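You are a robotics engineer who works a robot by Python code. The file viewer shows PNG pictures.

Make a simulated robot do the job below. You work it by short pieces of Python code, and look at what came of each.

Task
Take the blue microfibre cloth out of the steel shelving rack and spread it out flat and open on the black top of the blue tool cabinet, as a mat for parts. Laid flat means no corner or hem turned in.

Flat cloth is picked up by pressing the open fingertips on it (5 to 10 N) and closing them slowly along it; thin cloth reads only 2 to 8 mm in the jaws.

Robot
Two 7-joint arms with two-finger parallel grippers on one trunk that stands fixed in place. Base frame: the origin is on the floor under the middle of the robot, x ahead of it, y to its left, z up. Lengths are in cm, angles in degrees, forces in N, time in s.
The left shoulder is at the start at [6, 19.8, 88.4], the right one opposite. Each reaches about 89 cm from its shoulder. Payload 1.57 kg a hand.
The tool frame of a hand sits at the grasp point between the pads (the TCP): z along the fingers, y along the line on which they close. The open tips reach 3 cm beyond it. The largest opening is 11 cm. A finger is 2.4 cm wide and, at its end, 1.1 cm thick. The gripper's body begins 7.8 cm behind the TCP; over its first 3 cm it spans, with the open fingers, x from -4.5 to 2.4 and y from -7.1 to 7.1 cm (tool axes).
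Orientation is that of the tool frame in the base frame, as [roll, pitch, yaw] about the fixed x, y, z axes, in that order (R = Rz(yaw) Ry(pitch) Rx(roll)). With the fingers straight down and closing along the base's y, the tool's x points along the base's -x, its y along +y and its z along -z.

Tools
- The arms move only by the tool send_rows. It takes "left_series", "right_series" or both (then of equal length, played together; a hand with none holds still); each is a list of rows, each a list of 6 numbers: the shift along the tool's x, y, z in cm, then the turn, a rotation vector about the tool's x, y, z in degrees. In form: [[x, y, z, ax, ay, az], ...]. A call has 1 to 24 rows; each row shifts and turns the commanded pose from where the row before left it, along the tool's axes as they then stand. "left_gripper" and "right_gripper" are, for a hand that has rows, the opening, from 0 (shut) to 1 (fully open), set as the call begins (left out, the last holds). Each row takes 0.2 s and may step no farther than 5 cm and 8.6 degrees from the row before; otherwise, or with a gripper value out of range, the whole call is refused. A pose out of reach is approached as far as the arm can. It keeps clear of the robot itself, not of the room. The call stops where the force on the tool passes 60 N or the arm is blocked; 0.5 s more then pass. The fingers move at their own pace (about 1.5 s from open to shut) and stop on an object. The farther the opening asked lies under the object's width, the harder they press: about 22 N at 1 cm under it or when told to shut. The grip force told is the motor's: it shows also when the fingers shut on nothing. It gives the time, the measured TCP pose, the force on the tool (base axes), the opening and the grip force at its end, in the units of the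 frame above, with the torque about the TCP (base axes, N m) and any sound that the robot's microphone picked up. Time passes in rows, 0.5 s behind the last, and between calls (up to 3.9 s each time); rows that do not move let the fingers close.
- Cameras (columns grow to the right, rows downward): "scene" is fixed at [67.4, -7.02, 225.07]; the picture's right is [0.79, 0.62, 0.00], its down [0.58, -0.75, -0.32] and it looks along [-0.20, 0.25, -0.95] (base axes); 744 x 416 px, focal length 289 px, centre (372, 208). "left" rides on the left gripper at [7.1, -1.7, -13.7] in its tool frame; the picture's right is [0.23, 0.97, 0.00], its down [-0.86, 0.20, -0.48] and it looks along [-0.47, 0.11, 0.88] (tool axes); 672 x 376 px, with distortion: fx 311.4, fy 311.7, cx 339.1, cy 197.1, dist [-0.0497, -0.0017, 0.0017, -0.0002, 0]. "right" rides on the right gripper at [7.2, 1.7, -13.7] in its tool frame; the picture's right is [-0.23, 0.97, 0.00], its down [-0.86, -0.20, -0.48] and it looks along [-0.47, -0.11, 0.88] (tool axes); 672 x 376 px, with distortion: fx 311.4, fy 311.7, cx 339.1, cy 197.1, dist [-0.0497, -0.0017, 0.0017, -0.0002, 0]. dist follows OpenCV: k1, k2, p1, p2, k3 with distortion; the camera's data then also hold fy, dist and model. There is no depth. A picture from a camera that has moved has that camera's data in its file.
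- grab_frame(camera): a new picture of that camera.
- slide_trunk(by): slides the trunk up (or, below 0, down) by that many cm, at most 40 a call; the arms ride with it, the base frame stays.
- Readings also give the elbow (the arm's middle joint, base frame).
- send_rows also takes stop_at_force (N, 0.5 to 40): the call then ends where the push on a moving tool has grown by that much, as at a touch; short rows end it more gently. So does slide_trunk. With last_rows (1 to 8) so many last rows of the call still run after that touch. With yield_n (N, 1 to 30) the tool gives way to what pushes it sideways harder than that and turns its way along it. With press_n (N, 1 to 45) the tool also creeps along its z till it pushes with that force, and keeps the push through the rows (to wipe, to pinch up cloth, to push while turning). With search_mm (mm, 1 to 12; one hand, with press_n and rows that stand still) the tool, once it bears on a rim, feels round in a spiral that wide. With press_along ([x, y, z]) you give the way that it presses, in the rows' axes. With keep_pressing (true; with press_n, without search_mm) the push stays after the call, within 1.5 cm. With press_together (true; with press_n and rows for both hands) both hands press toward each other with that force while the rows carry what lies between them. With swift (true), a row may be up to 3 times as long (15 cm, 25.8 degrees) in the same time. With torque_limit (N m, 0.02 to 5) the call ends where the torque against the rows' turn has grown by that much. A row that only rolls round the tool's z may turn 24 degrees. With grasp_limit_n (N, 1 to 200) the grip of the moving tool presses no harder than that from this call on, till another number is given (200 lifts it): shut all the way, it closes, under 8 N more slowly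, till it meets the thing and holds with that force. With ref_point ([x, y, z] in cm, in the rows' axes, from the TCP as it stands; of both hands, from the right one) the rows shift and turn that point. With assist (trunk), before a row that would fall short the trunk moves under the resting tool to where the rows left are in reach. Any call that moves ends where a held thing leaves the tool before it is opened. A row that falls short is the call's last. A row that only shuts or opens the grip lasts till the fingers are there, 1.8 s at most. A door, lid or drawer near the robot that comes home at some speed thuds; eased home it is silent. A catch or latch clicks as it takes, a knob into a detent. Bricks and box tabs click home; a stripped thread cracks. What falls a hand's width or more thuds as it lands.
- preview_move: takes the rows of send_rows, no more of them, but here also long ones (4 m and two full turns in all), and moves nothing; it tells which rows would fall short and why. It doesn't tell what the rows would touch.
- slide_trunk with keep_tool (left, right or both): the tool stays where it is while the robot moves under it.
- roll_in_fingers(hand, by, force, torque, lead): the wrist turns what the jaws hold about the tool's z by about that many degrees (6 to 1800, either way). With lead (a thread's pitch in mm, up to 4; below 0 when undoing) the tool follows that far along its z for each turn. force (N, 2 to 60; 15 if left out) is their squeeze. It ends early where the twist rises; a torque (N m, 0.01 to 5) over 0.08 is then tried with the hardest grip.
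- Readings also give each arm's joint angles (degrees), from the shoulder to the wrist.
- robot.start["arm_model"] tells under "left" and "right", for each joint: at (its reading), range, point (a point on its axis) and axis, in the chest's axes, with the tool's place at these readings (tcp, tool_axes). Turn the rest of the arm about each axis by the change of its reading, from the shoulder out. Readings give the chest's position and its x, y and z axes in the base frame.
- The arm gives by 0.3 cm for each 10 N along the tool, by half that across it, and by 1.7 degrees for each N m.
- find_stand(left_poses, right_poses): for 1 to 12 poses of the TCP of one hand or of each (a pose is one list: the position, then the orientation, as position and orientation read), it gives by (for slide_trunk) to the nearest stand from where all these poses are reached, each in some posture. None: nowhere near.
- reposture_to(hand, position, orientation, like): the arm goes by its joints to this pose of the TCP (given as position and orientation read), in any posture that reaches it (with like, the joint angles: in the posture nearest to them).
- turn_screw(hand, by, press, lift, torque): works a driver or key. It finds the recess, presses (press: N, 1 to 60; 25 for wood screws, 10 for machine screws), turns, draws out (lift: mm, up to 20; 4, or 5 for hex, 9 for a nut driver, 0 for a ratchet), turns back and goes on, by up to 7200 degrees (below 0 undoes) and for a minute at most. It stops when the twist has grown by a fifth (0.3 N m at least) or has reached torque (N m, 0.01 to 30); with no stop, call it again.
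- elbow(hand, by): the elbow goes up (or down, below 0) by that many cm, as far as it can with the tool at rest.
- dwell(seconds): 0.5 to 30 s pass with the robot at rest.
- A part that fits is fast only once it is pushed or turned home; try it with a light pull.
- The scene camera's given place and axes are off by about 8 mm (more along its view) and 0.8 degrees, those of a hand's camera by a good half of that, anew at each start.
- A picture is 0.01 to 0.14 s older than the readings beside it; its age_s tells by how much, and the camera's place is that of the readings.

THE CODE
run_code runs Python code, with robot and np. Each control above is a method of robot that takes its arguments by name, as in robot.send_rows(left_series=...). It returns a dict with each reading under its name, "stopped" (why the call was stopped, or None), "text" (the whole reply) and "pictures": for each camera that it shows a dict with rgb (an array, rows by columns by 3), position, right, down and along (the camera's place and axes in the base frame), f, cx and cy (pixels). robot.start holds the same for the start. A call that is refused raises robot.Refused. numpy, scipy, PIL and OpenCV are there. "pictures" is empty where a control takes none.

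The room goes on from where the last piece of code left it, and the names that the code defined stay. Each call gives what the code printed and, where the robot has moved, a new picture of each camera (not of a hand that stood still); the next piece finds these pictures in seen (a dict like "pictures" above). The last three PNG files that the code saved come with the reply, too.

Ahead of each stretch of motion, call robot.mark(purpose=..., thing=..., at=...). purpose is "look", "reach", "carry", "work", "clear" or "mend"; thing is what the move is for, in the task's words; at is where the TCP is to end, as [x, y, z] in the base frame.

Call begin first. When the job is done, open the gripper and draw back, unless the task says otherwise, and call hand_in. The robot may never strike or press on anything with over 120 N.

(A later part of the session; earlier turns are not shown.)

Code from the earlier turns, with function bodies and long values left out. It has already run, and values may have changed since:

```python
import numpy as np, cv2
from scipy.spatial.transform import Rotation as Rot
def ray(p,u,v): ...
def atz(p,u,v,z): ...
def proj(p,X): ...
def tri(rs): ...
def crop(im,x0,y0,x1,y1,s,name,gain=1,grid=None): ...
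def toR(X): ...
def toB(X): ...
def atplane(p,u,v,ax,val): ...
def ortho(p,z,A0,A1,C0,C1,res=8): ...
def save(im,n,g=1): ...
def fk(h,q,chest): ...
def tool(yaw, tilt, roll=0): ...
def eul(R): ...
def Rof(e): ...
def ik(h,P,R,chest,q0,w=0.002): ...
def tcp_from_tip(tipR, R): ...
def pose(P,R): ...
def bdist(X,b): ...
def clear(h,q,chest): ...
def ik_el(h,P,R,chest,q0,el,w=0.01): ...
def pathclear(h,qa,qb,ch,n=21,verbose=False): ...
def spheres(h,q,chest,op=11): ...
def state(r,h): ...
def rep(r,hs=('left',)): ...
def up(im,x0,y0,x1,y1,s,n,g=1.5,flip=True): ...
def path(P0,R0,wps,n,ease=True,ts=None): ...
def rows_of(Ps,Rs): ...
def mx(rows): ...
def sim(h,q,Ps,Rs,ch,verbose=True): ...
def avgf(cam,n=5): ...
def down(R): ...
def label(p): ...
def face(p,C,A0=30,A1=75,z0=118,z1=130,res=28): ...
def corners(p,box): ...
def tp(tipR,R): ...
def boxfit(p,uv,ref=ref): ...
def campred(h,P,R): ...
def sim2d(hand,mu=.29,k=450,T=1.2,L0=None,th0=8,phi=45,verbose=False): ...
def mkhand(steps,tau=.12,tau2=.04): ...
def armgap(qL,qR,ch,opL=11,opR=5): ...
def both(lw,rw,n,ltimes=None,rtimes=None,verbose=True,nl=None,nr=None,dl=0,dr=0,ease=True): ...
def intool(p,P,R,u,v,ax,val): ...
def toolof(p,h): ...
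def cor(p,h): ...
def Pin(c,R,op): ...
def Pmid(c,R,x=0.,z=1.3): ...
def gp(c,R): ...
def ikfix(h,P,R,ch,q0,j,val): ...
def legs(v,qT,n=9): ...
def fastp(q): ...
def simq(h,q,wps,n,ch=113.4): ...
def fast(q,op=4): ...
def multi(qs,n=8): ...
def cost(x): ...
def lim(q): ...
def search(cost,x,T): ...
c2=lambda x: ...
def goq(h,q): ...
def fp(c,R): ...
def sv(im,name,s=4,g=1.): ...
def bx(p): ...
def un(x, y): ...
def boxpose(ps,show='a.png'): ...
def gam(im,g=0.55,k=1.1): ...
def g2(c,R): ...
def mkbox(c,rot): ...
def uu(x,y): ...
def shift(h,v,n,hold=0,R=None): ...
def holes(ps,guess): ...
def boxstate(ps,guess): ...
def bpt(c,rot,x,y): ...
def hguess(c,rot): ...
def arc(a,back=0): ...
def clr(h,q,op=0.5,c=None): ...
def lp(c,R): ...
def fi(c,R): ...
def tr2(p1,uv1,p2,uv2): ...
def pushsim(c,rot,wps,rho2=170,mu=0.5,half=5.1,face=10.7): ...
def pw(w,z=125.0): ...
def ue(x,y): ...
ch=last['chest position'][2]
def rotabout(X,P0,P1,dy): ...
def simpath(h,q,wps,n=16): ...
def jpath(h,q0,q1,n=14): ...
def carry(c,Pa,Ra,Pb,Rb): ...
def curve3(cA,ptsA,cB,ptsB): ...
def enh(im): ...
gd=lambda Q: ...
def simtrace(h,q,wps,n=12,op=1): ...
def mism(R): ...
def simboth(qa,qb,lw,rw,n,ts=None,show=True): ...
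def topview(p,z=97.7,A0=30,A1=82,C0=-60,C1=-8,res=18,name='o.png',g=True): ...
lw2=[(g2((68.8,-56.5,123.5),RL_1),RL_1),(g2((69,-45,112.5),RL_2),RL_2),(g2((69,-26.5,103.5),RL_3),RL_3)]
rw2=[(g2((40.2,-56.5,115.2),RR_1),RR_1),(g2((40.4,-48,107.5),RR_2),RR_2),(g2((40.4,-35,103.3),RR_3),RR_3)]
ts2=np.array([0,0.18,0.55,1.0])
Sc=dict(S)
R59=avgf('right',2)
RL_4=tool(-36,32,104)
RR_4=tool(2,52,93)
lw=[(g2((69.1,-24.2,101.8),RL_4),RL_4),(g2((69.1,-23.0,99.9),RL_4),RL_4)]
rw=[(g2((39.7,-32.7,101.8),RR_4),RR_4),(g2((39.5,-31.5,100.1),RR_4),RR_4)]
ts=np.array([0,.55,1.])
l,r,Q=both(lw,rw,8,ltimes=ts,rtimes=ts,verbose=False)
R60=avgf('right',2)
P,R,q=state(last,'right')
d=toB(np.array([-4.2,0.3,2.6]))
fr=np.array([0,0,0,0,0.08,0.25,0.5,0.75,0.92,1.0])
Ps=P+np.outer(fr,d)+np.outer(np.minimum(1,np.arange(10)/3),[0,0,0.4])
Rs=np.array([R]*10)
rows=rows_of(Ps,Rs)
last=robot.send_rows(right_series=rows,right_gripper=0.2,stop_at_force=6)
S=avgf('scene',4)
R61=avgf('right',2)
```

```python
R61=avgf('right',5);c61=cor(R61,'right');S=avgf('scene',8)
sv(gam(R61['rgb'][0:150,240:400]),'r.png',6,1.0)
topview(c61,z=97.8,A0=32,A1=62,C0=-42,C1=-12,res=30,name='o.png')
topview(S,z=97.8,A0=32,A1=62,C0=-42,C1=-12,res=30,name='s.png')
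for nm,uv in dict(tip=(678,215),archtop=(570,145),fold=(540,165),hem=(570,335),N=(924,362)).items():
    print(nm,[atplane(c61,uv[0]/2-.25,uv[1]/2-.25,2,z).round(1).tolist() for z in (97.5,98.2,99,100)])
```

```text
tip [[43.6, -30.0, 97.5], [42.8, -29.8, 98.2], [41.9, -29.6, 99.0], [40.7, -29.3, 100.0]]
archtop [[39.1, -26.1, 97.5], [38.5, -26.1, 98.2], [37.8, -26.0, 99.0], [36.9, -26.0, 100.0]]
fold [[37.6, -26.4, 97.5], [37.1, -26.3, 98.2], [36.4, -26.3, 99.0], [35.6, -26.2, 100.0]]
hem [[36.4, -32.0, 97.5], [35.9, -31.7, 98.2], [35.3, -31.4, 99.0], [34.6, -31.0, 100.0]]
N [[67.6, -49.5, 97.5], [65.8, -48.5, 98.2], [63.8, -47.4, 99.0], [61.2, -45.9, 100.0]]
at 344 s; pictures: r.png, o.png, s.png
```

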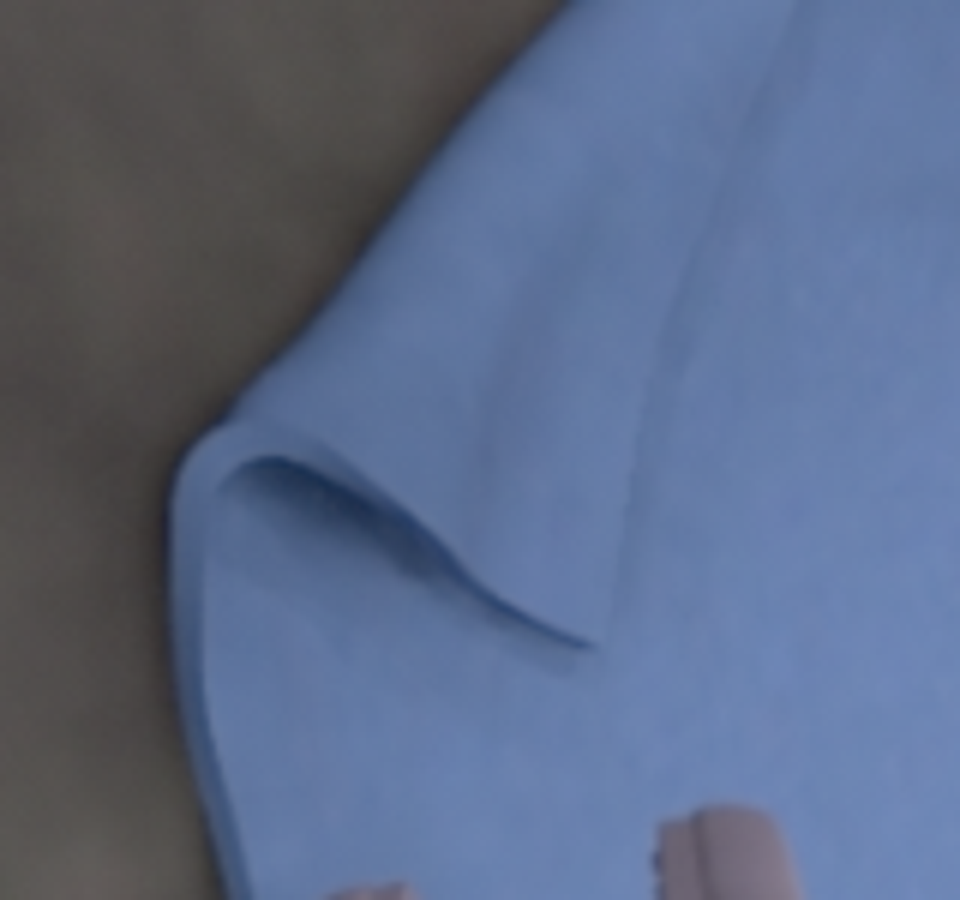

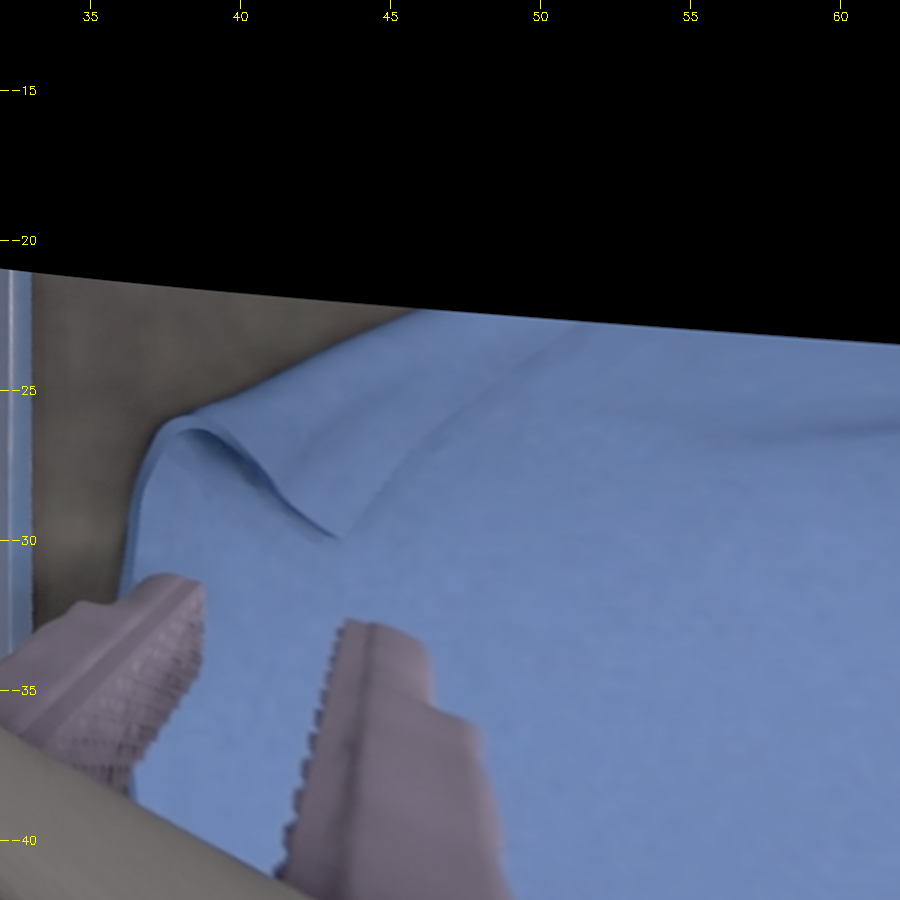

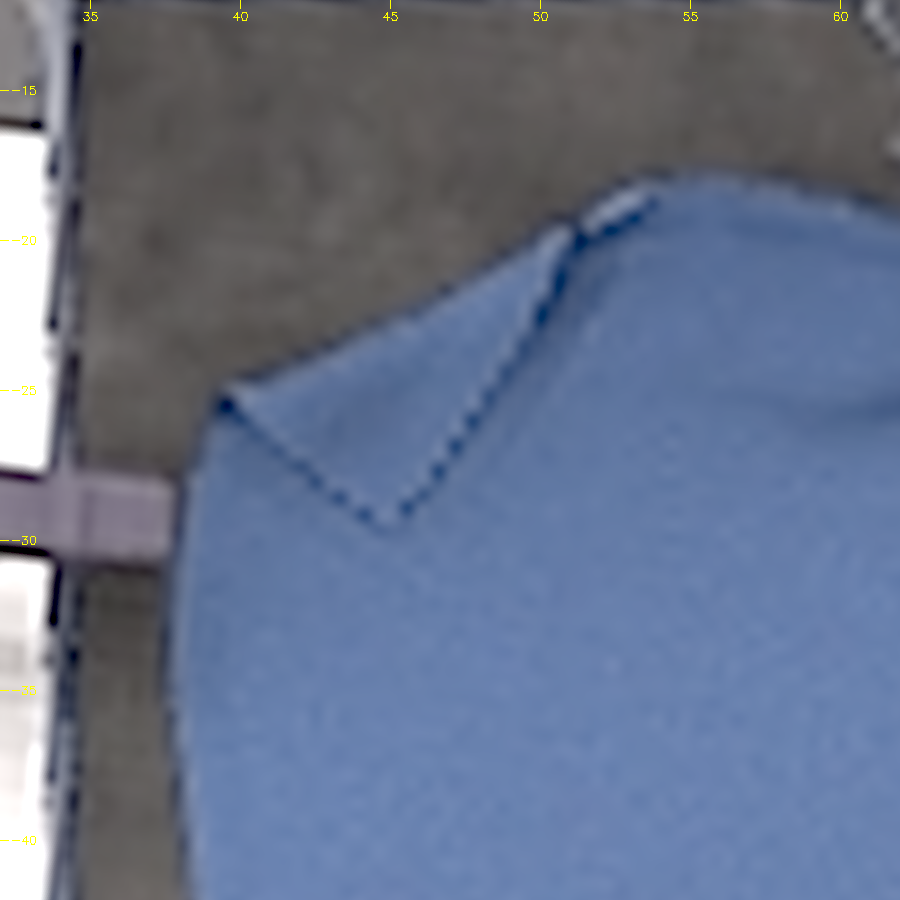

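```python
print('N by two right views',tr2(cor(R60,'right'),(942/2-.25,384/2-.25),c61,(924/2-.25,362/2-.25)), tr2(cor(R59,'right'),(892/2-.25,370/2-.25),c61,(924/2-.25,362/2-.25)))
print('N scene+right',tr2(Sc|{'rgb':S['rgb']},tuple(proj(S,toB(np.array([70.6,-50.2,97.7])))[0]),c61,(924/2-.25,362/2-.25)))
PL,RL,qL=state(last,'left');pl=toR(PL)
Rp=tool(-64,6,0)
RLo=tool(-34,36,98);RLk=tool(-38,48,70)
lw=[(toB(pl+[0.2,0.9,-0.3]),RL),(toB(pl+[0,4.0,2.5]),RLo),(toB(np.array([65,-13,114.])),RLk)]
rw=[(toB(np.array([39,-32,105.])),tool(-5,30,75)),(toB(np.array([45.2,-32.8,102.6])),Rp)]
l,r,Q=both(lw,rw,18,ltimes=np.array([0,.25,.5,1]),dr=4)
print([toR(fk('left',a[0],ch)[2][3]).round(0).tolist() for a in Q['left'][::3]])
qa,qb=Q['left'][-1][0],Q['right'][-1][0]
q4,e,c=simpath('right',qb,[(toB(np.array([38,-18,100.5])),Rp)],8);print(q4.round(0),e,armgap(qa,q4,ch,3,0))
```

```text
N by two right views (array([ 76.8, -54.5,  93.9]), 0.15) (array([ 65.7, -49.3,  98.3]), 1.59)
N scene+right (array([ 70.3, -51.1,  96.4]), 0.3)
steps (np.float64(1.6), np.float64(3.8)) (np.float64(1.1), np.float64(4.9))
1 L [ 68. -22. 102.] [ -45.   56.  -82.  100.   70.   39. -157.] 0.0 (-2.4, 'cab', 'fing') | R [ 33. -31. 105.] [ 37.  14.  58. 141.  15.  -7.  41.] 0.0 (0.5, 'cab', 'fing') | (14.6, 'elbow', 'cam')
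3 L [ 68. -22. 102.] [ -45.   55.  -82.  100.   70.   39. -158.] 0.0 (-2.5, 'cab', 'fing') | R [ 33. -31. 105.] [ 37.  14.  58. 141.  15.  -7.  41.] 0.0 (0.5, 'cab', 'fing') | (14.8, 'elbow', 'cam')
5 L [ 68. -21. 102.] [ -46.   54.  -83.  102.   71.   39. -158.] 0.0 (-2.4, 'cab', 'fing') | R [ 35. -31. 105.] [  3.  10.  26. 136.  20.  -0.  39.] 0.1 (0.1, 'cab', 'fing') | (14.3, 'elbow', 'cam')
7 L [ 68. -19. 103.] [ -48.   52.  -86.  105.   72.   37. -158.] 0.0 (-0.9, 'cab', 'fing') | R [ 37. -32. 105.] [-39.  14. -14. 127.  -3.  11.  64.] 0.0 (0.3, 'cab', 'fing') | (14.0, 'elbow', 'cam')
9 L [ 68. -18. 105.] [ -52.   49.  -89.  109.   74.   36. -157.] 0.0 (0.7, 'cab', 'fing') | R [ 39. -32. 105.] [-46.  21. -18. 117. -10.  23.  70.] 0.0 (0.9, 'cab', 'fing') | (13.6, 'elbow', 'fore')
11 L [ 67. -16. 107.] [ -56.   45.  -94.  113.   76.   36. -155.] 0.0 (2.7, 'cab', 'fing') | R [ 41. -32. 105.] [-46.  28. -17. 105. -11.  35.  68.] 0.0 (1.4, 'cab', 'fing') | (12.6, 'elbow', 'elbow')
13 L [ 66. -15. 110.] [ -62.   42. -100.  116.   78.   36. -153.] 0.0 (3.9, 'wall', 'fing') | R [ 43. -32. 104.] [-45.  36. -16.  92. -10.  48.  63.] 0.0 (1.6, 'cab', 'fing') | (12.1, 'elbow', 'elbow')
15 L [ 66. -14. 112.] [ -68.   42. -107.  119.   79.   37. -151.] 0.0 (4.6, 'wall', 'fing') | R [ 44. -33. 103.] [-44.  46. -15.  79. -11.  60.  59.] 0.0 (1.5, 'cab', 'fing') | (12.2, 'elbow', 'elbow')
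17 L [ 65. -13. 114.] [ -72.   42. -111.  120.   80.   39. -148.] 0.0 (5.1, 'wall', 'fing') | R [ 45. -33. 103.] [-43.  52. -14.  70. -11.  67.  57.] 0.0 (1.3, 'cab', 'fing') | (12.1, 'elbow', 'elbow')
every row is in reach
[[26.0, -11.0, 135.0], [27.0, -11.0, 135.0], [26.0, -10.0, 136.0], [25.0, -8.0, 138.0], [23.0, -5.0, 140.0], [20.0, -3.0, 141.0]]
[-60.  41. -13.  97. -12.  56.  75.] 0.0 (4.1, 'elbow', 'elbow')
at 344 s; pictures: scene
```

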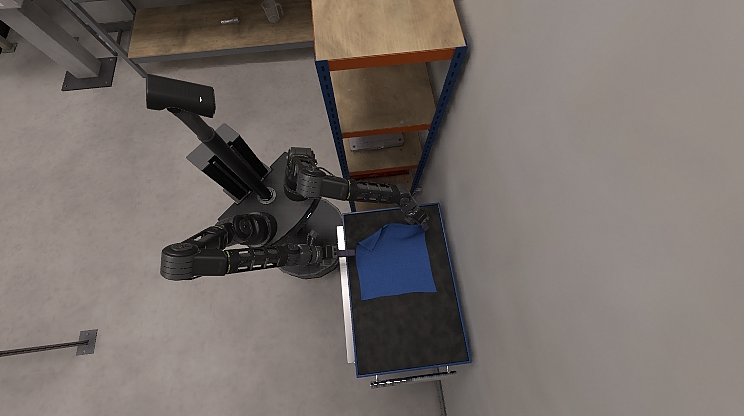

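```python
print('R elbow',toR(fk('right',qb,ch)[2][3]).round(0),toR(fk('right',q4,ch)[2][3]).round(0))
for tgt,o in [((66,-10,116),(-30,52,65)),((64,-9,116),(-30,55,50)),((62,-10,118),(-35,60,40)),((64,-12,118),(-45,55,40)),((66,-8,114),(-25,45,70))]:
    lw=[(toB(pl+[0.2,0.9,-0.3]),RL),(toB(pl+[0,4.0,2.5]),RLo),(toB(np.array(tgt,float)),tool(*o))]
    l,r,Q=both(lw,rw,20,ltimes=np.array([0,.22,.45,1]),dr=5,verbose=False)
    qa=Q['left'][-1][0]
    print(tgt,o,qa.round(0),mx(l),toR(fk('left',qa,ch)[2][3]).round(0),min(clr('left',a[0],3)[0] for a in Q['left'][9:]),clr('left',qa,3),armgap(qa,q4,ch,3,0),min(a[0][6] for a in Q['left']).round())
```

```text
R elbow [ 12. -25. 135.] [  7. -19. 139.]
(66, -10, 116) (-30, 52, 65) [ -75.   44. -116.  123.   84.   35. -142.] (np.float64(1.6), np.float64(4.5)) [ 18.  -3. 141.] (2.9, 'cab', 'fing') [(6.8, 'wall', 'fing'), (9.9, 'shelf', 'cam')] (3.7, 'elbow', 'elbow') -158.0
(64, -9, 116) (-30, 55, 50) [ -81.   45. -121.  130.   91.   34. -136.] (np.float64(1.8), np.float64(6.4)) [ 15.  -2. 142.] (2.9, 'cab', 'fing') [(8.7, 'wall', 'fing'), (9.6, 'shelf', 'cam')] (4.5, 'elbow', 'elbow') -158.0
(62, -10, 118) (-35, 60, 40) [ -87.   45. -127.  133.   97.   38. -135.] (np.float64(2.0), np.float64(7.4)) [ 13.  -1. 142.] (3.0, 'cab', 'fing') [(9.6, 'postF', 'wrist'), (10.1, 'shelf', 'wrist')] (5.9, 'elbow', 'elbow') -158.0
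(64, -12, 118) (-45, 55, 40) [ -77.   40. -121.  122.   85.   46. -131.] (np.float64(1.8), np.float64(6.4)) [ 18.  -1. 142.] (3.0, 'cab', 'fing') [(8.8, 'wall', 'fing'), (10.0, 'postF', 'elbow')] (6.2, 'elbow', 'elbow') -159.0
(66, -8, 114) (-25, 45, 70) [ -69.   49. -115.  121.   76.   39. -134.] (np.float64(1.6), np.float64(4.1)) [ 18.  -6. 140.] (2.9, 'cab', 'fing') [(6.7, 'wall', 'fing'), (8.9, 'shelf', 'cam')] (0.6, 'elbow', 'elbow') -159.0
at 344 s; pictures: none, as the robot has not moved
```

```python
qR=state(last,'right')[2]
def tl(lean_back,lean_side,hd=116):
    # +x toward heading hd; tips lean back against the sweep and sideways toward +A
    R=tool(hd-180,lean_back,0);return R@Rot.from_euler('x',lean_side,degrees=True).as_matrix()
for ls in (0,-8,-15):
    Rp=tl(5,ls);print('side',ls,toR(Rp[:,2]).round(2))
    for el in [(8,-36,133),(5,-42,127)]:
        q,e=ik_el('right',toB(np.array([45.2,-32.8,102.6])),Rp,ch,qR,np.array(el,float));mn,T=jpath('right',qR,q)
        q4,e4,c=simpath('right',q,[(toB(np.array([39,-20,100.])),Rp)],8)
        print('  ',q.round(0),round(e,2),toR(fk('right',q,ch)[2][3]).round(0),T.min(0).round(1),T.max(0).round(1),'end',q4.round(0),toR(fk('right',q4,ch)[2][3]).round(0),armgap(qa,q4,ch,3,0))
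    for mid in [(38,-36,106),(38,-39,107)]:
        q,e,c=simpath('right',qR,[(toB(np.array(mid,float)),tool(0,32,85)),(toB(np.array([45.2,-32.8,102.6])),Rp)],16)
        print('   rows',mid,q.round(0),toR(fk('right',q,ch)[2][3]).round(0))
```

```text
side 0 [ 0.04 -0.08 -1.  ]
   [-16.  55.  32.  69. -47.  78.  74.] 0.0 [ 11. -34. 131.] [ 33.5 -32.8 102.6] [ 45.2 -26.3 107.9] end [-21.  48.  34.  94. -46.  68.  95.] [  9. -31. 134.] (9.6, 'fore', 'wrist')
   [-13.  57.  38.  69. -52.  80.  76.] 0.0 [ 11. -35. 130.] [ 33.5 -32.8 102.6] [ 45.2 -25.6 108.1] end [-17.  50.  41.  94. -51.  71.  97.] [  9. -33. 133.] (9.6, 'fore', 'wrist')
   rows (38, -36, 106) [-34.  51.   1.  69. -22.  70.  62.] [ 11. -28. 134.]
   rows (38, -39, 107) [-30.  51.   8.  69. -28.  71.  65.] [ 11. -29. 133.]
side -8 [ 0.16 -0.02 -0.99]
   [-12.  50.  32.  78. -44.  67.  74.] 0.0 [  8. -35. 132.] [ 33.5 -32.8 102.6] [ 45.2 -26.9 107.5] end [-19.  42.  33. 102. -46.  57.  94.] [  6. -32. 136.] (10.5, 'elbow', 'wrist')
   [  2.  61.  59.  78. -66.  79.  82.] 0.0 [  8. -40. 126.] [ 33.5 -32.8 102.6] [ 45.2 -23.4 108.3] end [ -1.  57.  60. 102. -67.  72. 106.] [  8. -39. 129.] (10.5, 'elbow', 'wrist')
   rows (38, -36, 106) [-31.  45.   2.  78. -20.  59.  60.] [  9. -29. 136.]
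   rows (38, -39, 107) [-26.  46.  10.  78. -27.  61.  64.] [  9. -31. 135.]
side -15 [ 0.27  0.04 -0.96]
   [ -9.  45.  32.  85. -41.  57.  72.] 0.0 [  6. -36. 133.] [ 33.5 -32.8 102.6] [ 45.2 -27.6 107.2] end [-18.  37.  31. 109. -44.  46.  93.] [  4. -32. 137.] (11.3, 'elbow', 'wrist')
   [ -0.  50.  45.  85. -52.  62.  77.] 0.01 [  6. -39. 131.] [ 33.5 -32.8 102.6] [ 45.2 -26.1 107.6] end [ -7.  43.  45. 109. -55.  52. 100.] [  4. -36. 135.] (11.3, 'elbow', 'wrist')
   rows (38, -36, 106) [-28.  41.   3.  85. -17.  51.  58.] [  7. -30. 137.]
   rows (38, -39, 107) [-22.  42.  12.  85. -24.  52.  62.] [  6. -32. 136.]
at 344 s; pictures: none, as the robot has not moved
```

```python
lw=[(toB(pl+[0.2,0.8,-0.6]),RL),(toB(pl+[0,4.2,2.0]),RLo),(toB(np.array([64,-12,117.])),tool(-43,53,55))]
l,r,Q=both(lw,None,17,ltimes=np.array([0,.25,.52,1]),verbose=False)
print(mx(l),robot.preview_move(left_series=l)['text'],[a[0].round(0) for a in Q['left'][::4]])
robot.mark(purpose='clear',thing='blue microfibre cloth',at=lw[-1][0].round(1).tolist())
last=robot.send_rows(left_series=l,left_gripper=0.25)
rep(last,['left','right'])
S=avgf('scene',5);L62=avgf('left',2);R62=avgf('right',2)
topview(S,C0=-58,C1=-8,res=18)
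sv(gam(R62['rgb']),'r.png',2,1.0)
```

```text
(np.float64(2.4), np.float64(6.4)) every row is in reach [array([ -46.,   56.,  -82.,  100.,   70.,   39., -157.]), array([ -45.,   55.,  -82.,  101.,   71.,   39., -159.]), array([ -50.,   50.,  -87.,  108.,   74.,   36., -158.]), array([ -63.,   40., -101.,  117.,   80.,   37., -153.]), array([ -77.,   40., -119.,  122.,   84.,   44., -143.])]
left TCP [ 64.15 -11.95 117.14] z [ 0.58 -0.54 -0.6 ] y [0.75 0.08 0.65] elbow [ 18.36  -0.09 142.59] [ -77.4   39.  -119.3  121.8   81.9   43.2 -141.8] F [0.5, 0.3, 0.4] op 2.7 0.1 [(5.7, 'wall', 'fing'), (9.9, 'postF', 'elbow'), (10.3, 'shelf', 'cam')]
right TCP [ 33.45 -31.14 104.66] z [ 0.79  0.03 -0.62] y [ 0.62 -0.03  0.79] elbow [-12.45 -34.   140.14] [ 36.5  13.7  57.6 141.1  15.   -6.9  40.5] F [-0.6, 1.2, 1.1] op 2.21 0.1 [(0.4, 'cab', 'fing'), (1.1, 'hand', 'fing'), (36.7, 'wall', 'fing')]
stopped None chest 113.32 t 347.9
at 348 s; pictures: scene, left, o.png, r.png
```

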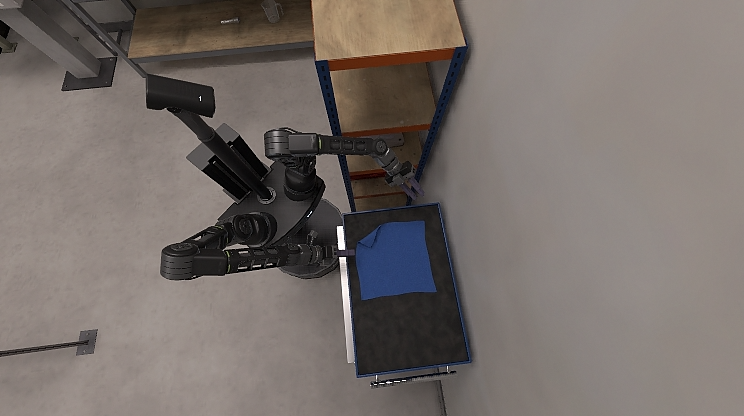

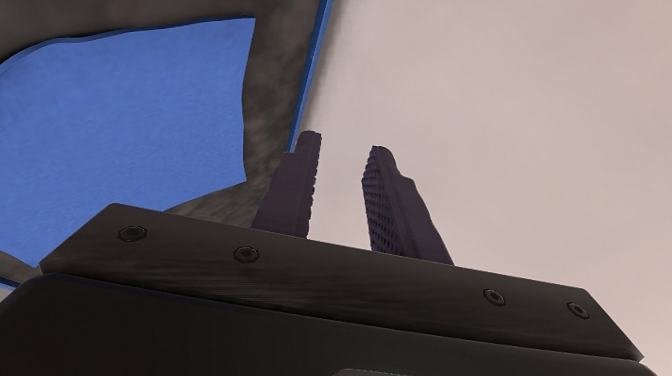

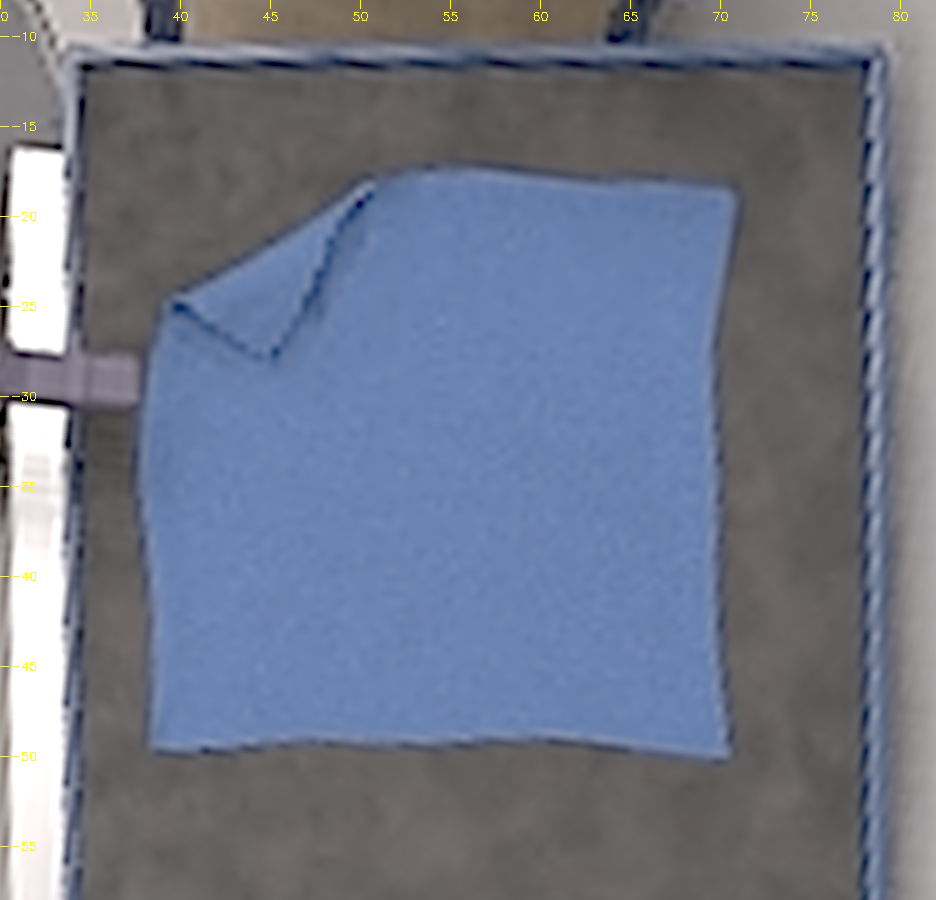

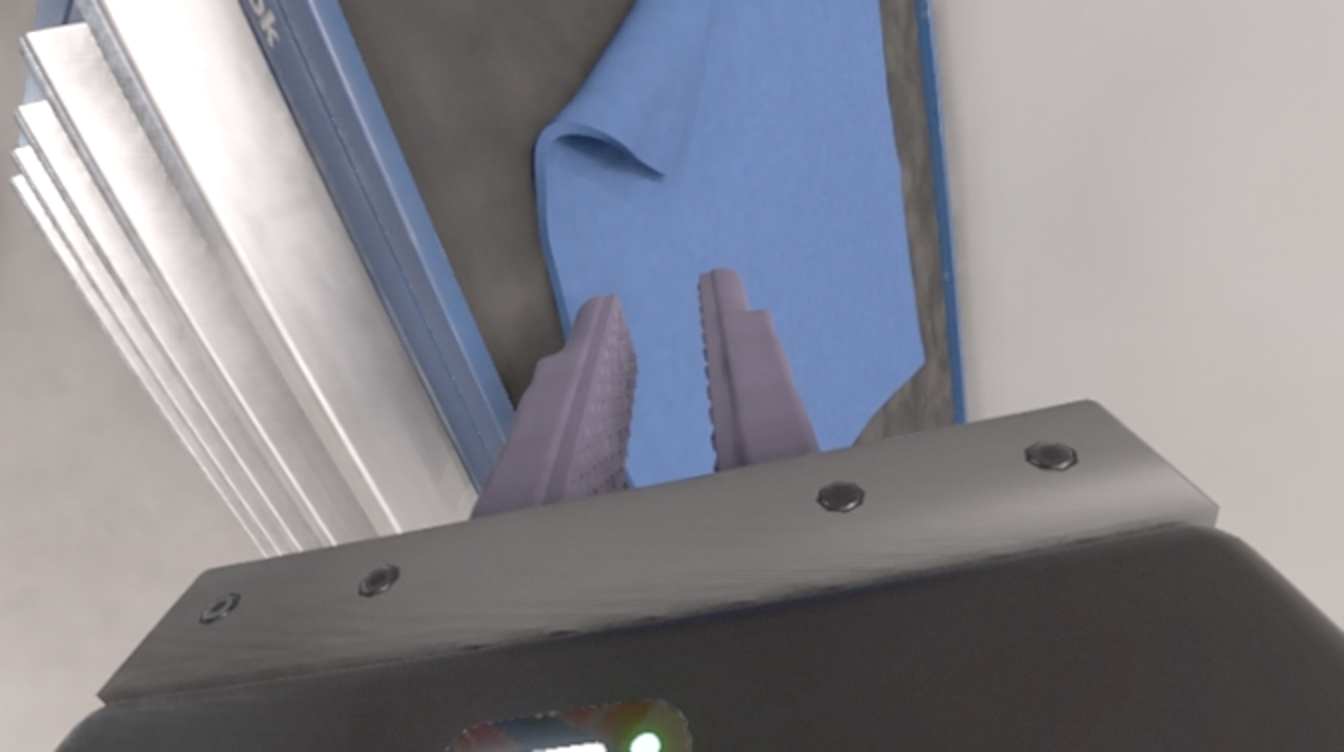

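```python
c62l=cor(L62,'left');c62r=cor(R62,'right')
print('N',tr2(c62l,(246.5,181),c62r,(924/2-.25,362/2-.25)))
print('tip',[atplane(c62r,664/2-.25,176/2-.25,2,z).round(1).tolist() for z in (96.5,97,97.5)])
qR=state(last,'right')[2];qL=state(last,'left')[2]
Rp=tl(4,-3,119);dirv=np.array([np.cos(np.radians(119)),np.sin(np.radians(119)),0])
tip=np.array([44.0,-28.7,0]);st=tip-2.7*dirv+[0,0,102.3]
q,e=ik_el('right',toB(st),Rp,ch,qR,np.array((10,-34,131.)));mn,T=jpath('right',qR,q)
print(st.round(1),q.round(0),e,T.min(0).round(1),T.max(0).round(1),min(armgap(qL,qR+(q-qR)*s,ch,3,3) for s in np.linspace(0,1,9)))
robot.mark(purpose='reach',thing='turned-in corner of the blue microfibre cloth',at=toB(st).round(1).tolist())
last=robot.reposture_to(hand='right',position=[float(x) for x in toB(st)],orientation=[float(x) for x in eul(Rp)],like=[float(x) for x in q])
rep(last,['right'])
R63=avgf('right',3);c63=cor(R63,'right')
sv(gam(R63['rgb']),'r.png',2,1.0)
```

```text
N (array([ 69.7, -50.5,  96.5]), 0.41)
tip [[44.6, -28.5, 96.5], [44.0, -28.4, 97.0], [43.4, -28.3, 97.5]]
[ 45.3 -31.1 102.3] [-15.  54.  33.  73. -45.  74.  72.] 1.3173543433889896e-05 [ 33.5 -31.2 102.3] [ 45.3 -25.7 107.7] (14.2, 'body', 'cam')
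right TCP [ 45.37 -30.97 102.22] z [ 0.08 -0.03 -1.  ] y [0.87 0.49 0.05] elbow [ 10.1  -33.73 131.27] [-16.3  53.3  30.9  73.  -43.8  73.   71.6] F [0.1, -0.4, 0.0] op 2.21 0.1 [(0.7, 'cab', 'fing'), (6.0, 'hand', 'fing'), (24.8, 'wall', 'body')]
stopped None chest 113.27 t 350.3
at 350 s; pictures: scene, right, r.png
```

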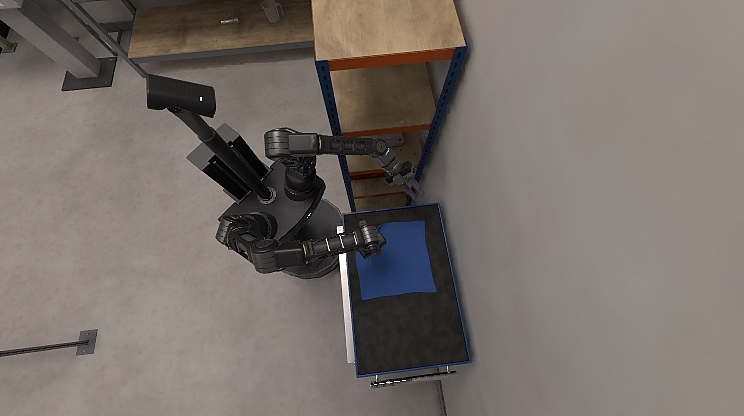

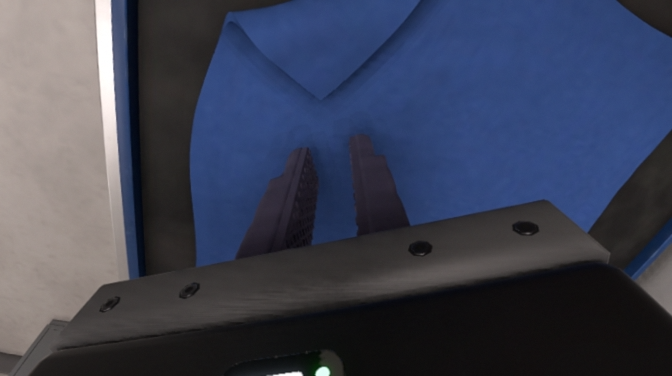

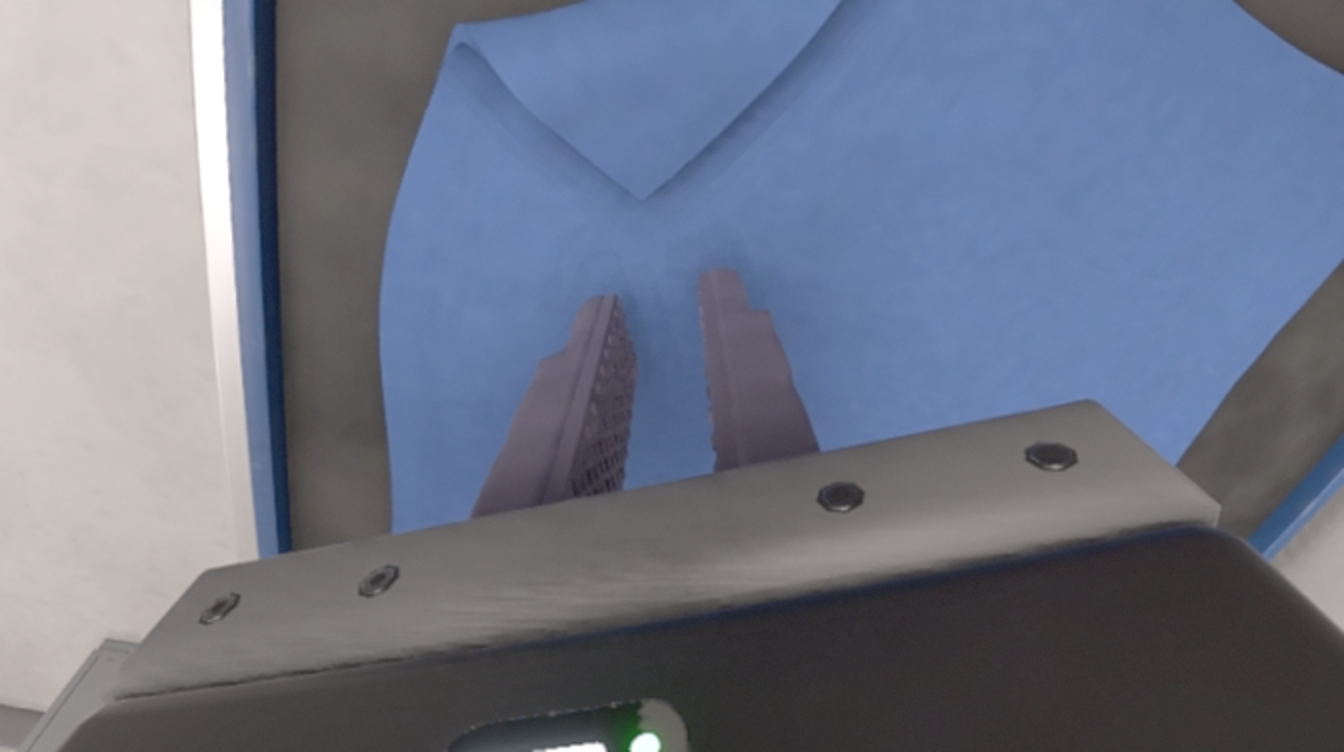

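```python
print('tip',tr2(c62r,(664/2-.25,176/2-.25),c63,(643/2-.25,199/2-.25)))
print('fold',tr2(c62r,(548/2-.25,128/2-.25),c63,(460/2-.25,25/2-.25)))
P,R,q=state(last,'right')
print('leading edge',toR(P+R@np.array([1.2,0,3])).round(2),'trailing',toR(P+R@np.array([-1.2,0,3])).round(2))
print([atplane(c63,643/2-.25,199/2-.25,2,z).round(1).tolist() for z in (96.5,97,97.5)])
```

```text
tip (array([ 44.5, -28.5,  96.5]), 0.16)
fold (array([ 38.9, -25.4,  97.1]), 0.05)
leading edge [ 45.01 -30.02  99.15] trailing [ 46.18 -32.12  99.31]
[[44.5, -28.6, 96.5], [44.5, -28.5, 97.0], [44.5, -28.4, 97.5]]
at 350 s; pictures: none, as the robot has not moved
```

```python
dn=R.T@np.array([0,0,-1.]);back=R.T@toB(-dirv)
rows=[list(dn*0.45+back*0.08)+[0,0,0]]*4+[list(dn*0.11)+[0,0,0]]*20
last=robot.send_rows(right_series=rows,right_gripper=0,stop_at_force=2)
rep(last,['right']);print(last['text'][:300])
P,R,q=state(last,'right')
print('leading edge',toR(P+R@np.array([1.2,0,3])).round(2))
R64=avgf('right',2);sv(gam(R64['rgb']),'r.png',2,1.0)
```

```text
right TCP [ 45.57 -31.41  99.55] z [ 0.08 -0.03 -1.  ] y [0.87 0.49 0.05] elbow [ 10.5  -33.86 130.58] [-15.8  55.1  29.4  74.3 -44.5  69.8  71.9] F [0.7, 0.3, 1.2] op 0.0 17.2 [(-2.1, 'cab', 'fing'), (5.0, 'hand', 'fing'), (24.6, 'wall', 'body')]
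stopped stopped in row 16 (right hand): the force on the tool changed by as much as was asked; the commanded pose now lies on the row's line, as far along as the tool got chest 113.27 t 354.0
t: 354.0
left_position: [53.87, 36.96, 117.04]
left_orientation: [133.0, 27.4, 114.9]
left_ft_force: [0.2, 0.3, 0.7]
left_wrist_torque: [0.01, -0.01, 0.01]
left_opening: 2.7
left_finger_force: 0.1
left_joint angles: [-77.5, 39.1, -119.5, 121.9, 81.8, 43.3, -141.9]
left_elbow: [12.95, 12.53, 142.46]

leading edge [ 45.21 -30.46  96.48]
at 354 s; pictures: scene, right, r.png
```

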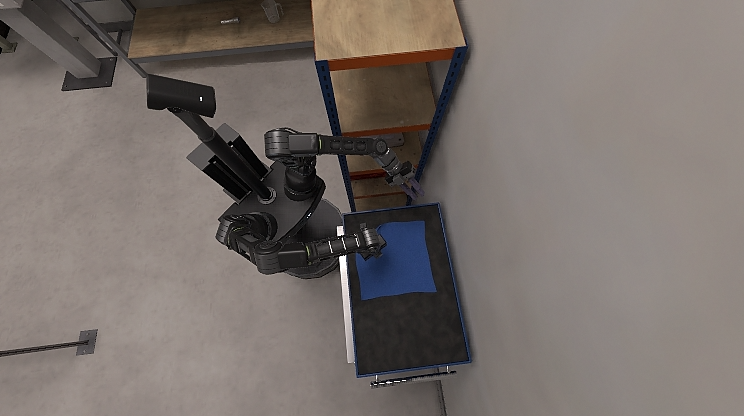

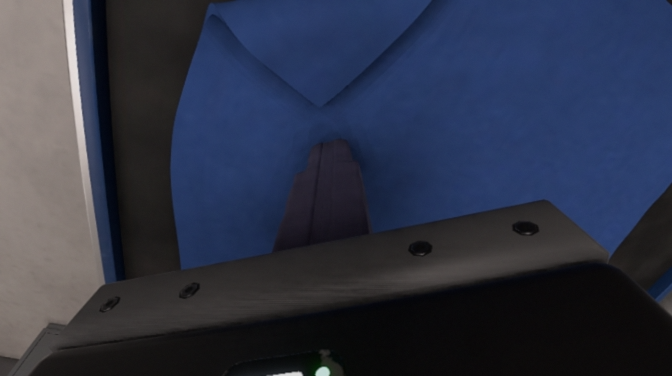

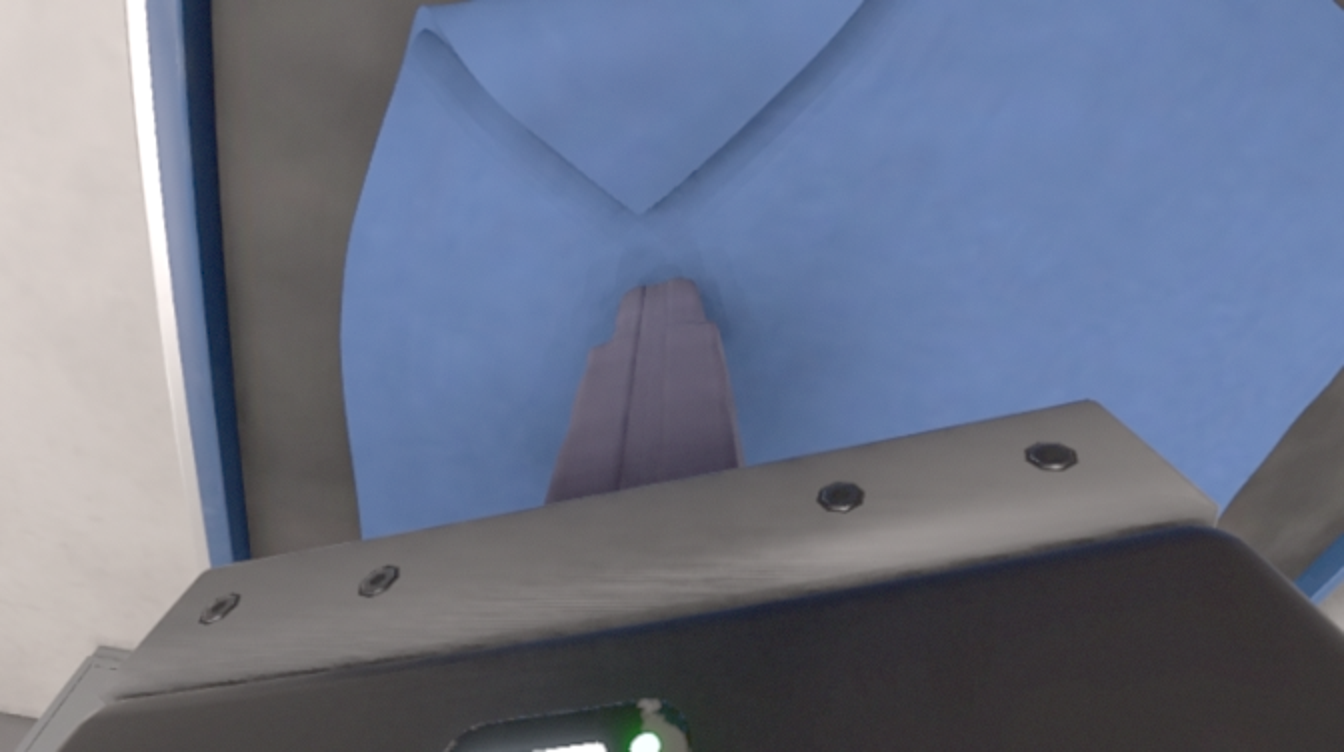

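```python
p0=toR(P)
s=np.array([0,0,0.3,0.8,1.4,2.0,2.6,3.2,3.8,4.4,5.0,5.6,6.2,6.8,7.4,8.0,8.6,9.2,9.8,10.4,10.9,11.2])
h=np.interp(np.arange(len(s)),[0,1,11,21],[0,0.19,0.19,0.5])
side=np.interp(s,[0,2],[0,0.3]);sv_=np.array([dirv[1],-dirv[0],0])
pts=p0+np.outer(s,dirv)+np.outer(side,sv_)+np.outer(h,[0,0,1])
rows=rows_of(toB(pts),np.array([R]*len(s)))
print(pts[-1].round(1),robot.preview_move(right_series=rows)['text'])
robot.mark(purpose='work',thing='turned-in corner of the blue microfibre cloth',at=toB(pts[-1]).round(1).tolist())
last=robot.send_rows(right_series=rows,stop_at_force=5)
rep(last,['right'])
R65=avgf('right',2);sv(gam(R65['rgb']),'r.png',2,1.0)
S=avgf('scene',4);L65=avgf('left',2);topview(S,C0=-58,C1=-8,res=18);sv(gam(L65['rgb']),'l.png',2,1.0)
```

```text
[ 40.4 -21.5 100. ] every row is in reach
right TCP [ 40.29 -21.34  99.86] z [ 0.08 -0.03 -1.  ] y [0.87 0.49 0.05] elbow [  8.   -31.35 135.03] [-21.5  46.1  30.2  93.7 -42.5  63.3  86.5] F [0.5, -0.8, -0.5] op 0.0 17.5 [(-1.7, 'cab', 'fing'), (0.5, 'hand', 'fing'), (25.7, 'postF', 'cam')]
stopped None chest 113.27 t 359.6
at 360 s; pictures: scene, right, r.png, o.png, l.png
```

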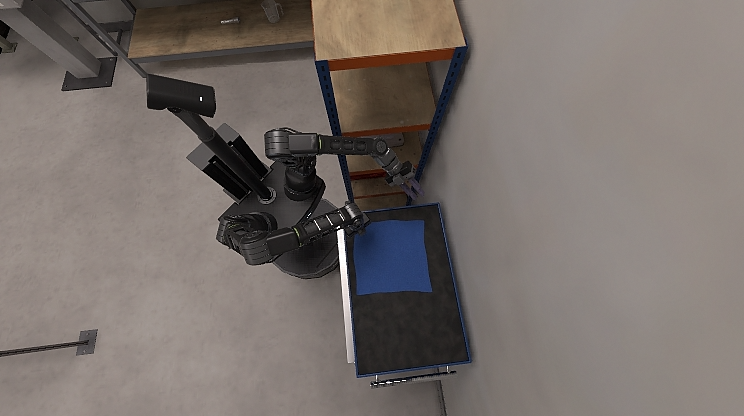

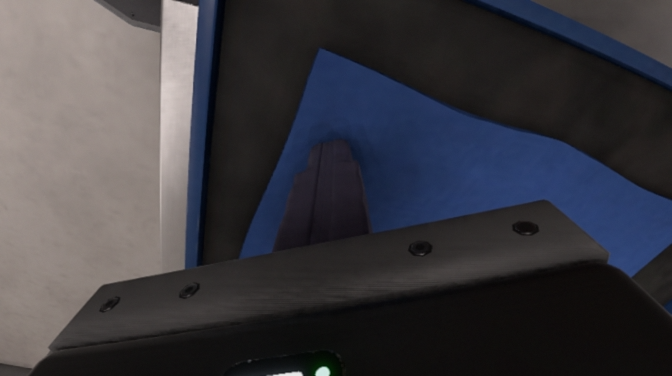

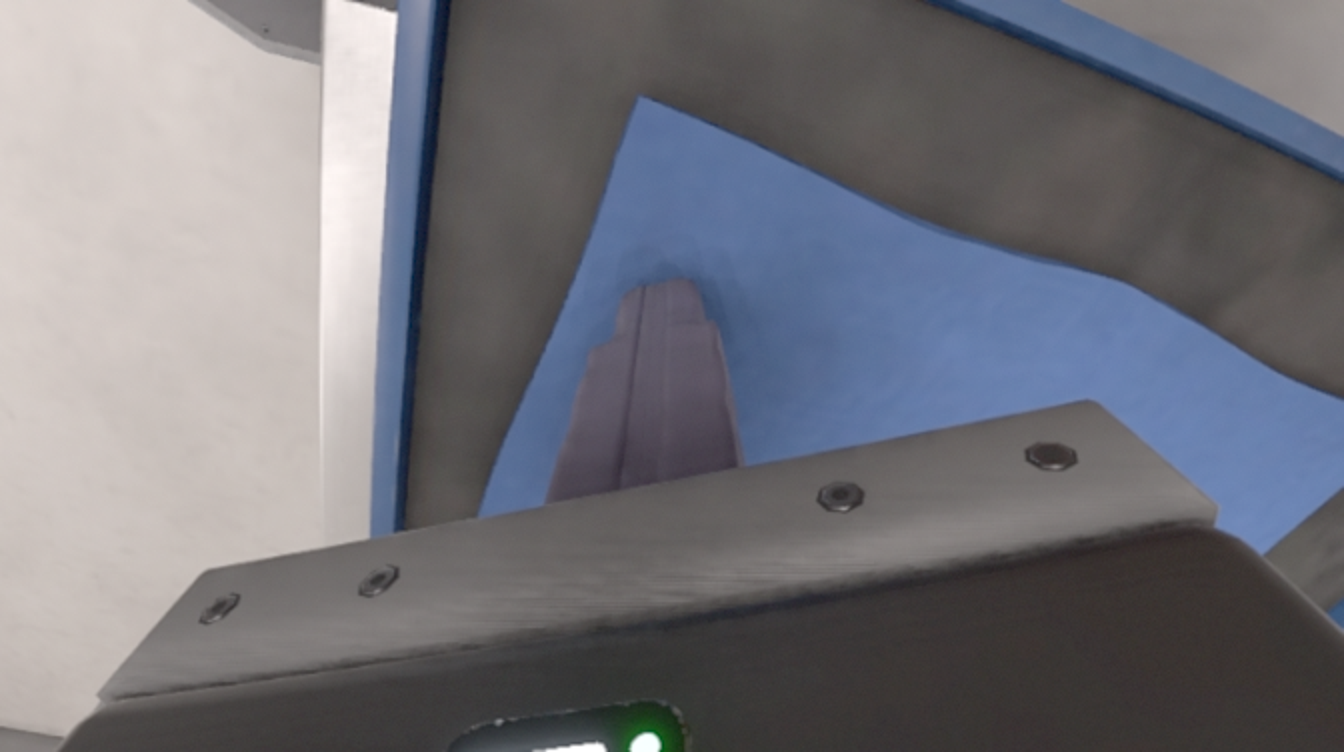

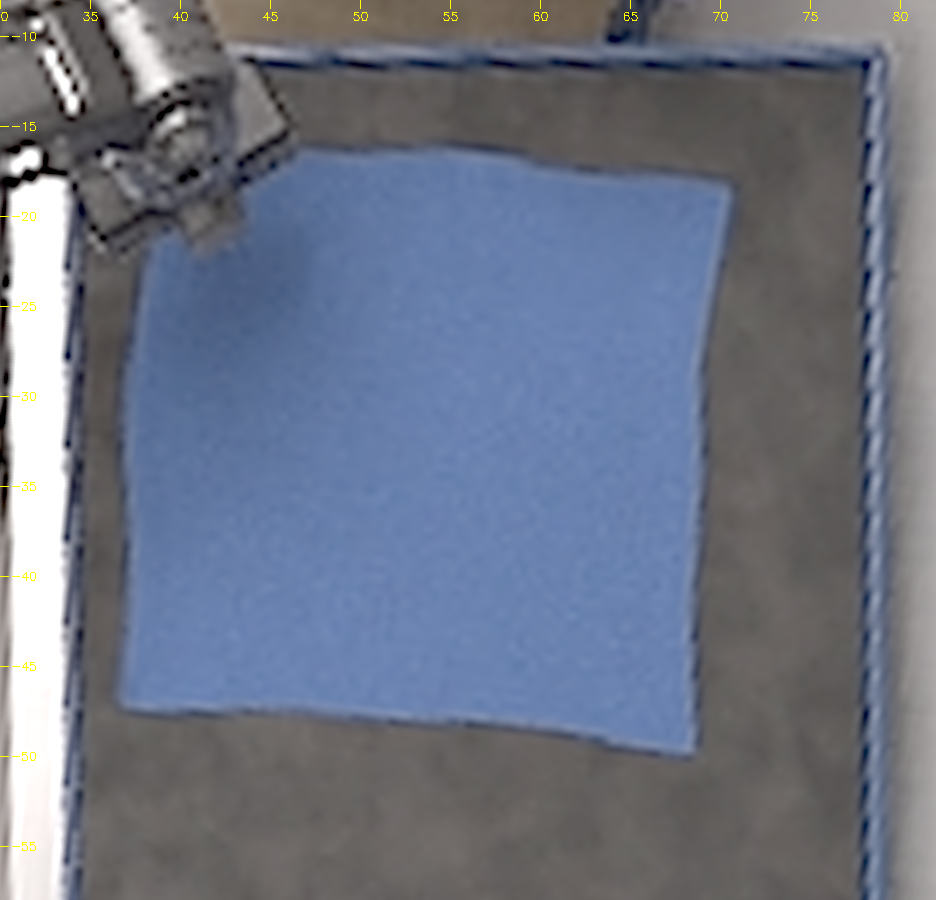

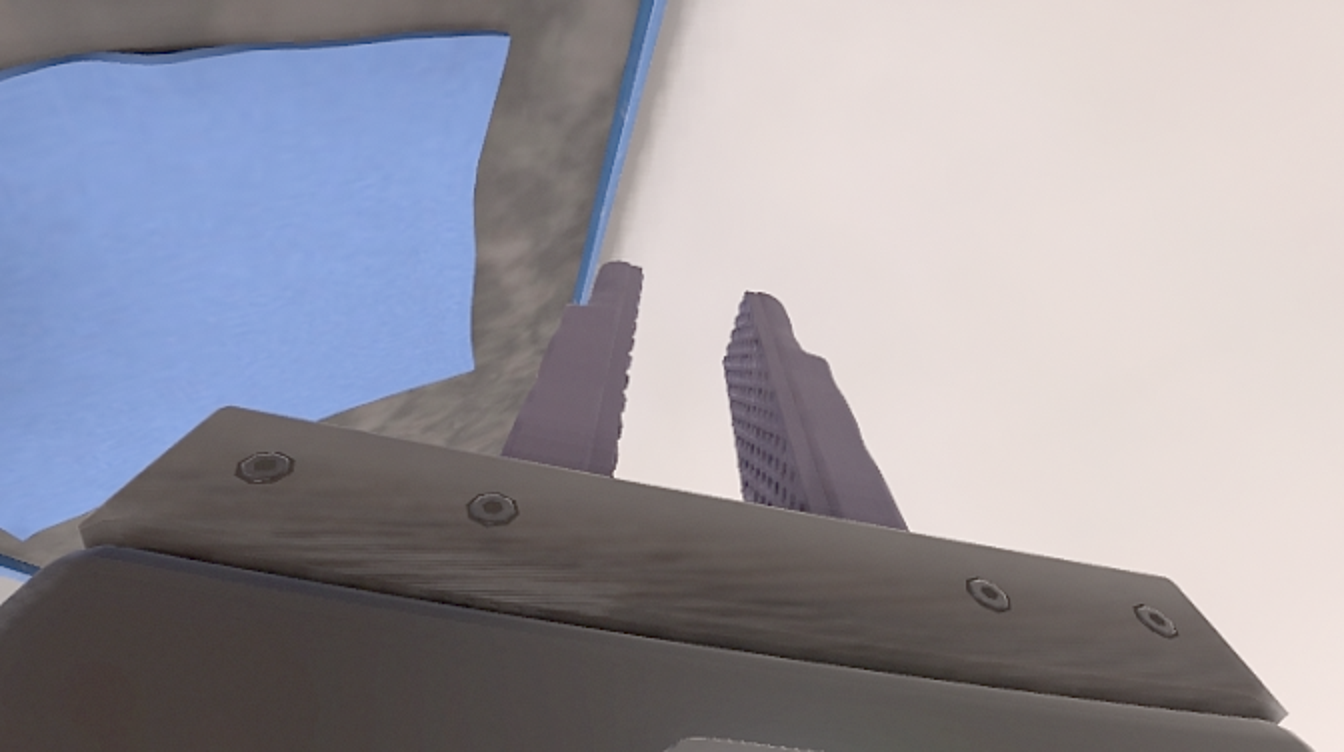

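```python
L65=avgf('left',6);R65=avgf('right',5);c65l=cor(L65,'left');c65r=cor(R65,'right')
sv(gam(L65['rgb'][0:70,0:270]),'l.png',5,1.0)
topview(c65l,z=96.5,A0=44,A1=76,C0=-32,C1=-10,res=36,name='o.png')
topview(c65r,z=96.5,A0=32,A1=74,C0=-32,C1=-10,res=28,name='r.png')
```

```text
at 360 s; pictures: l.png, o.png, r.png
```

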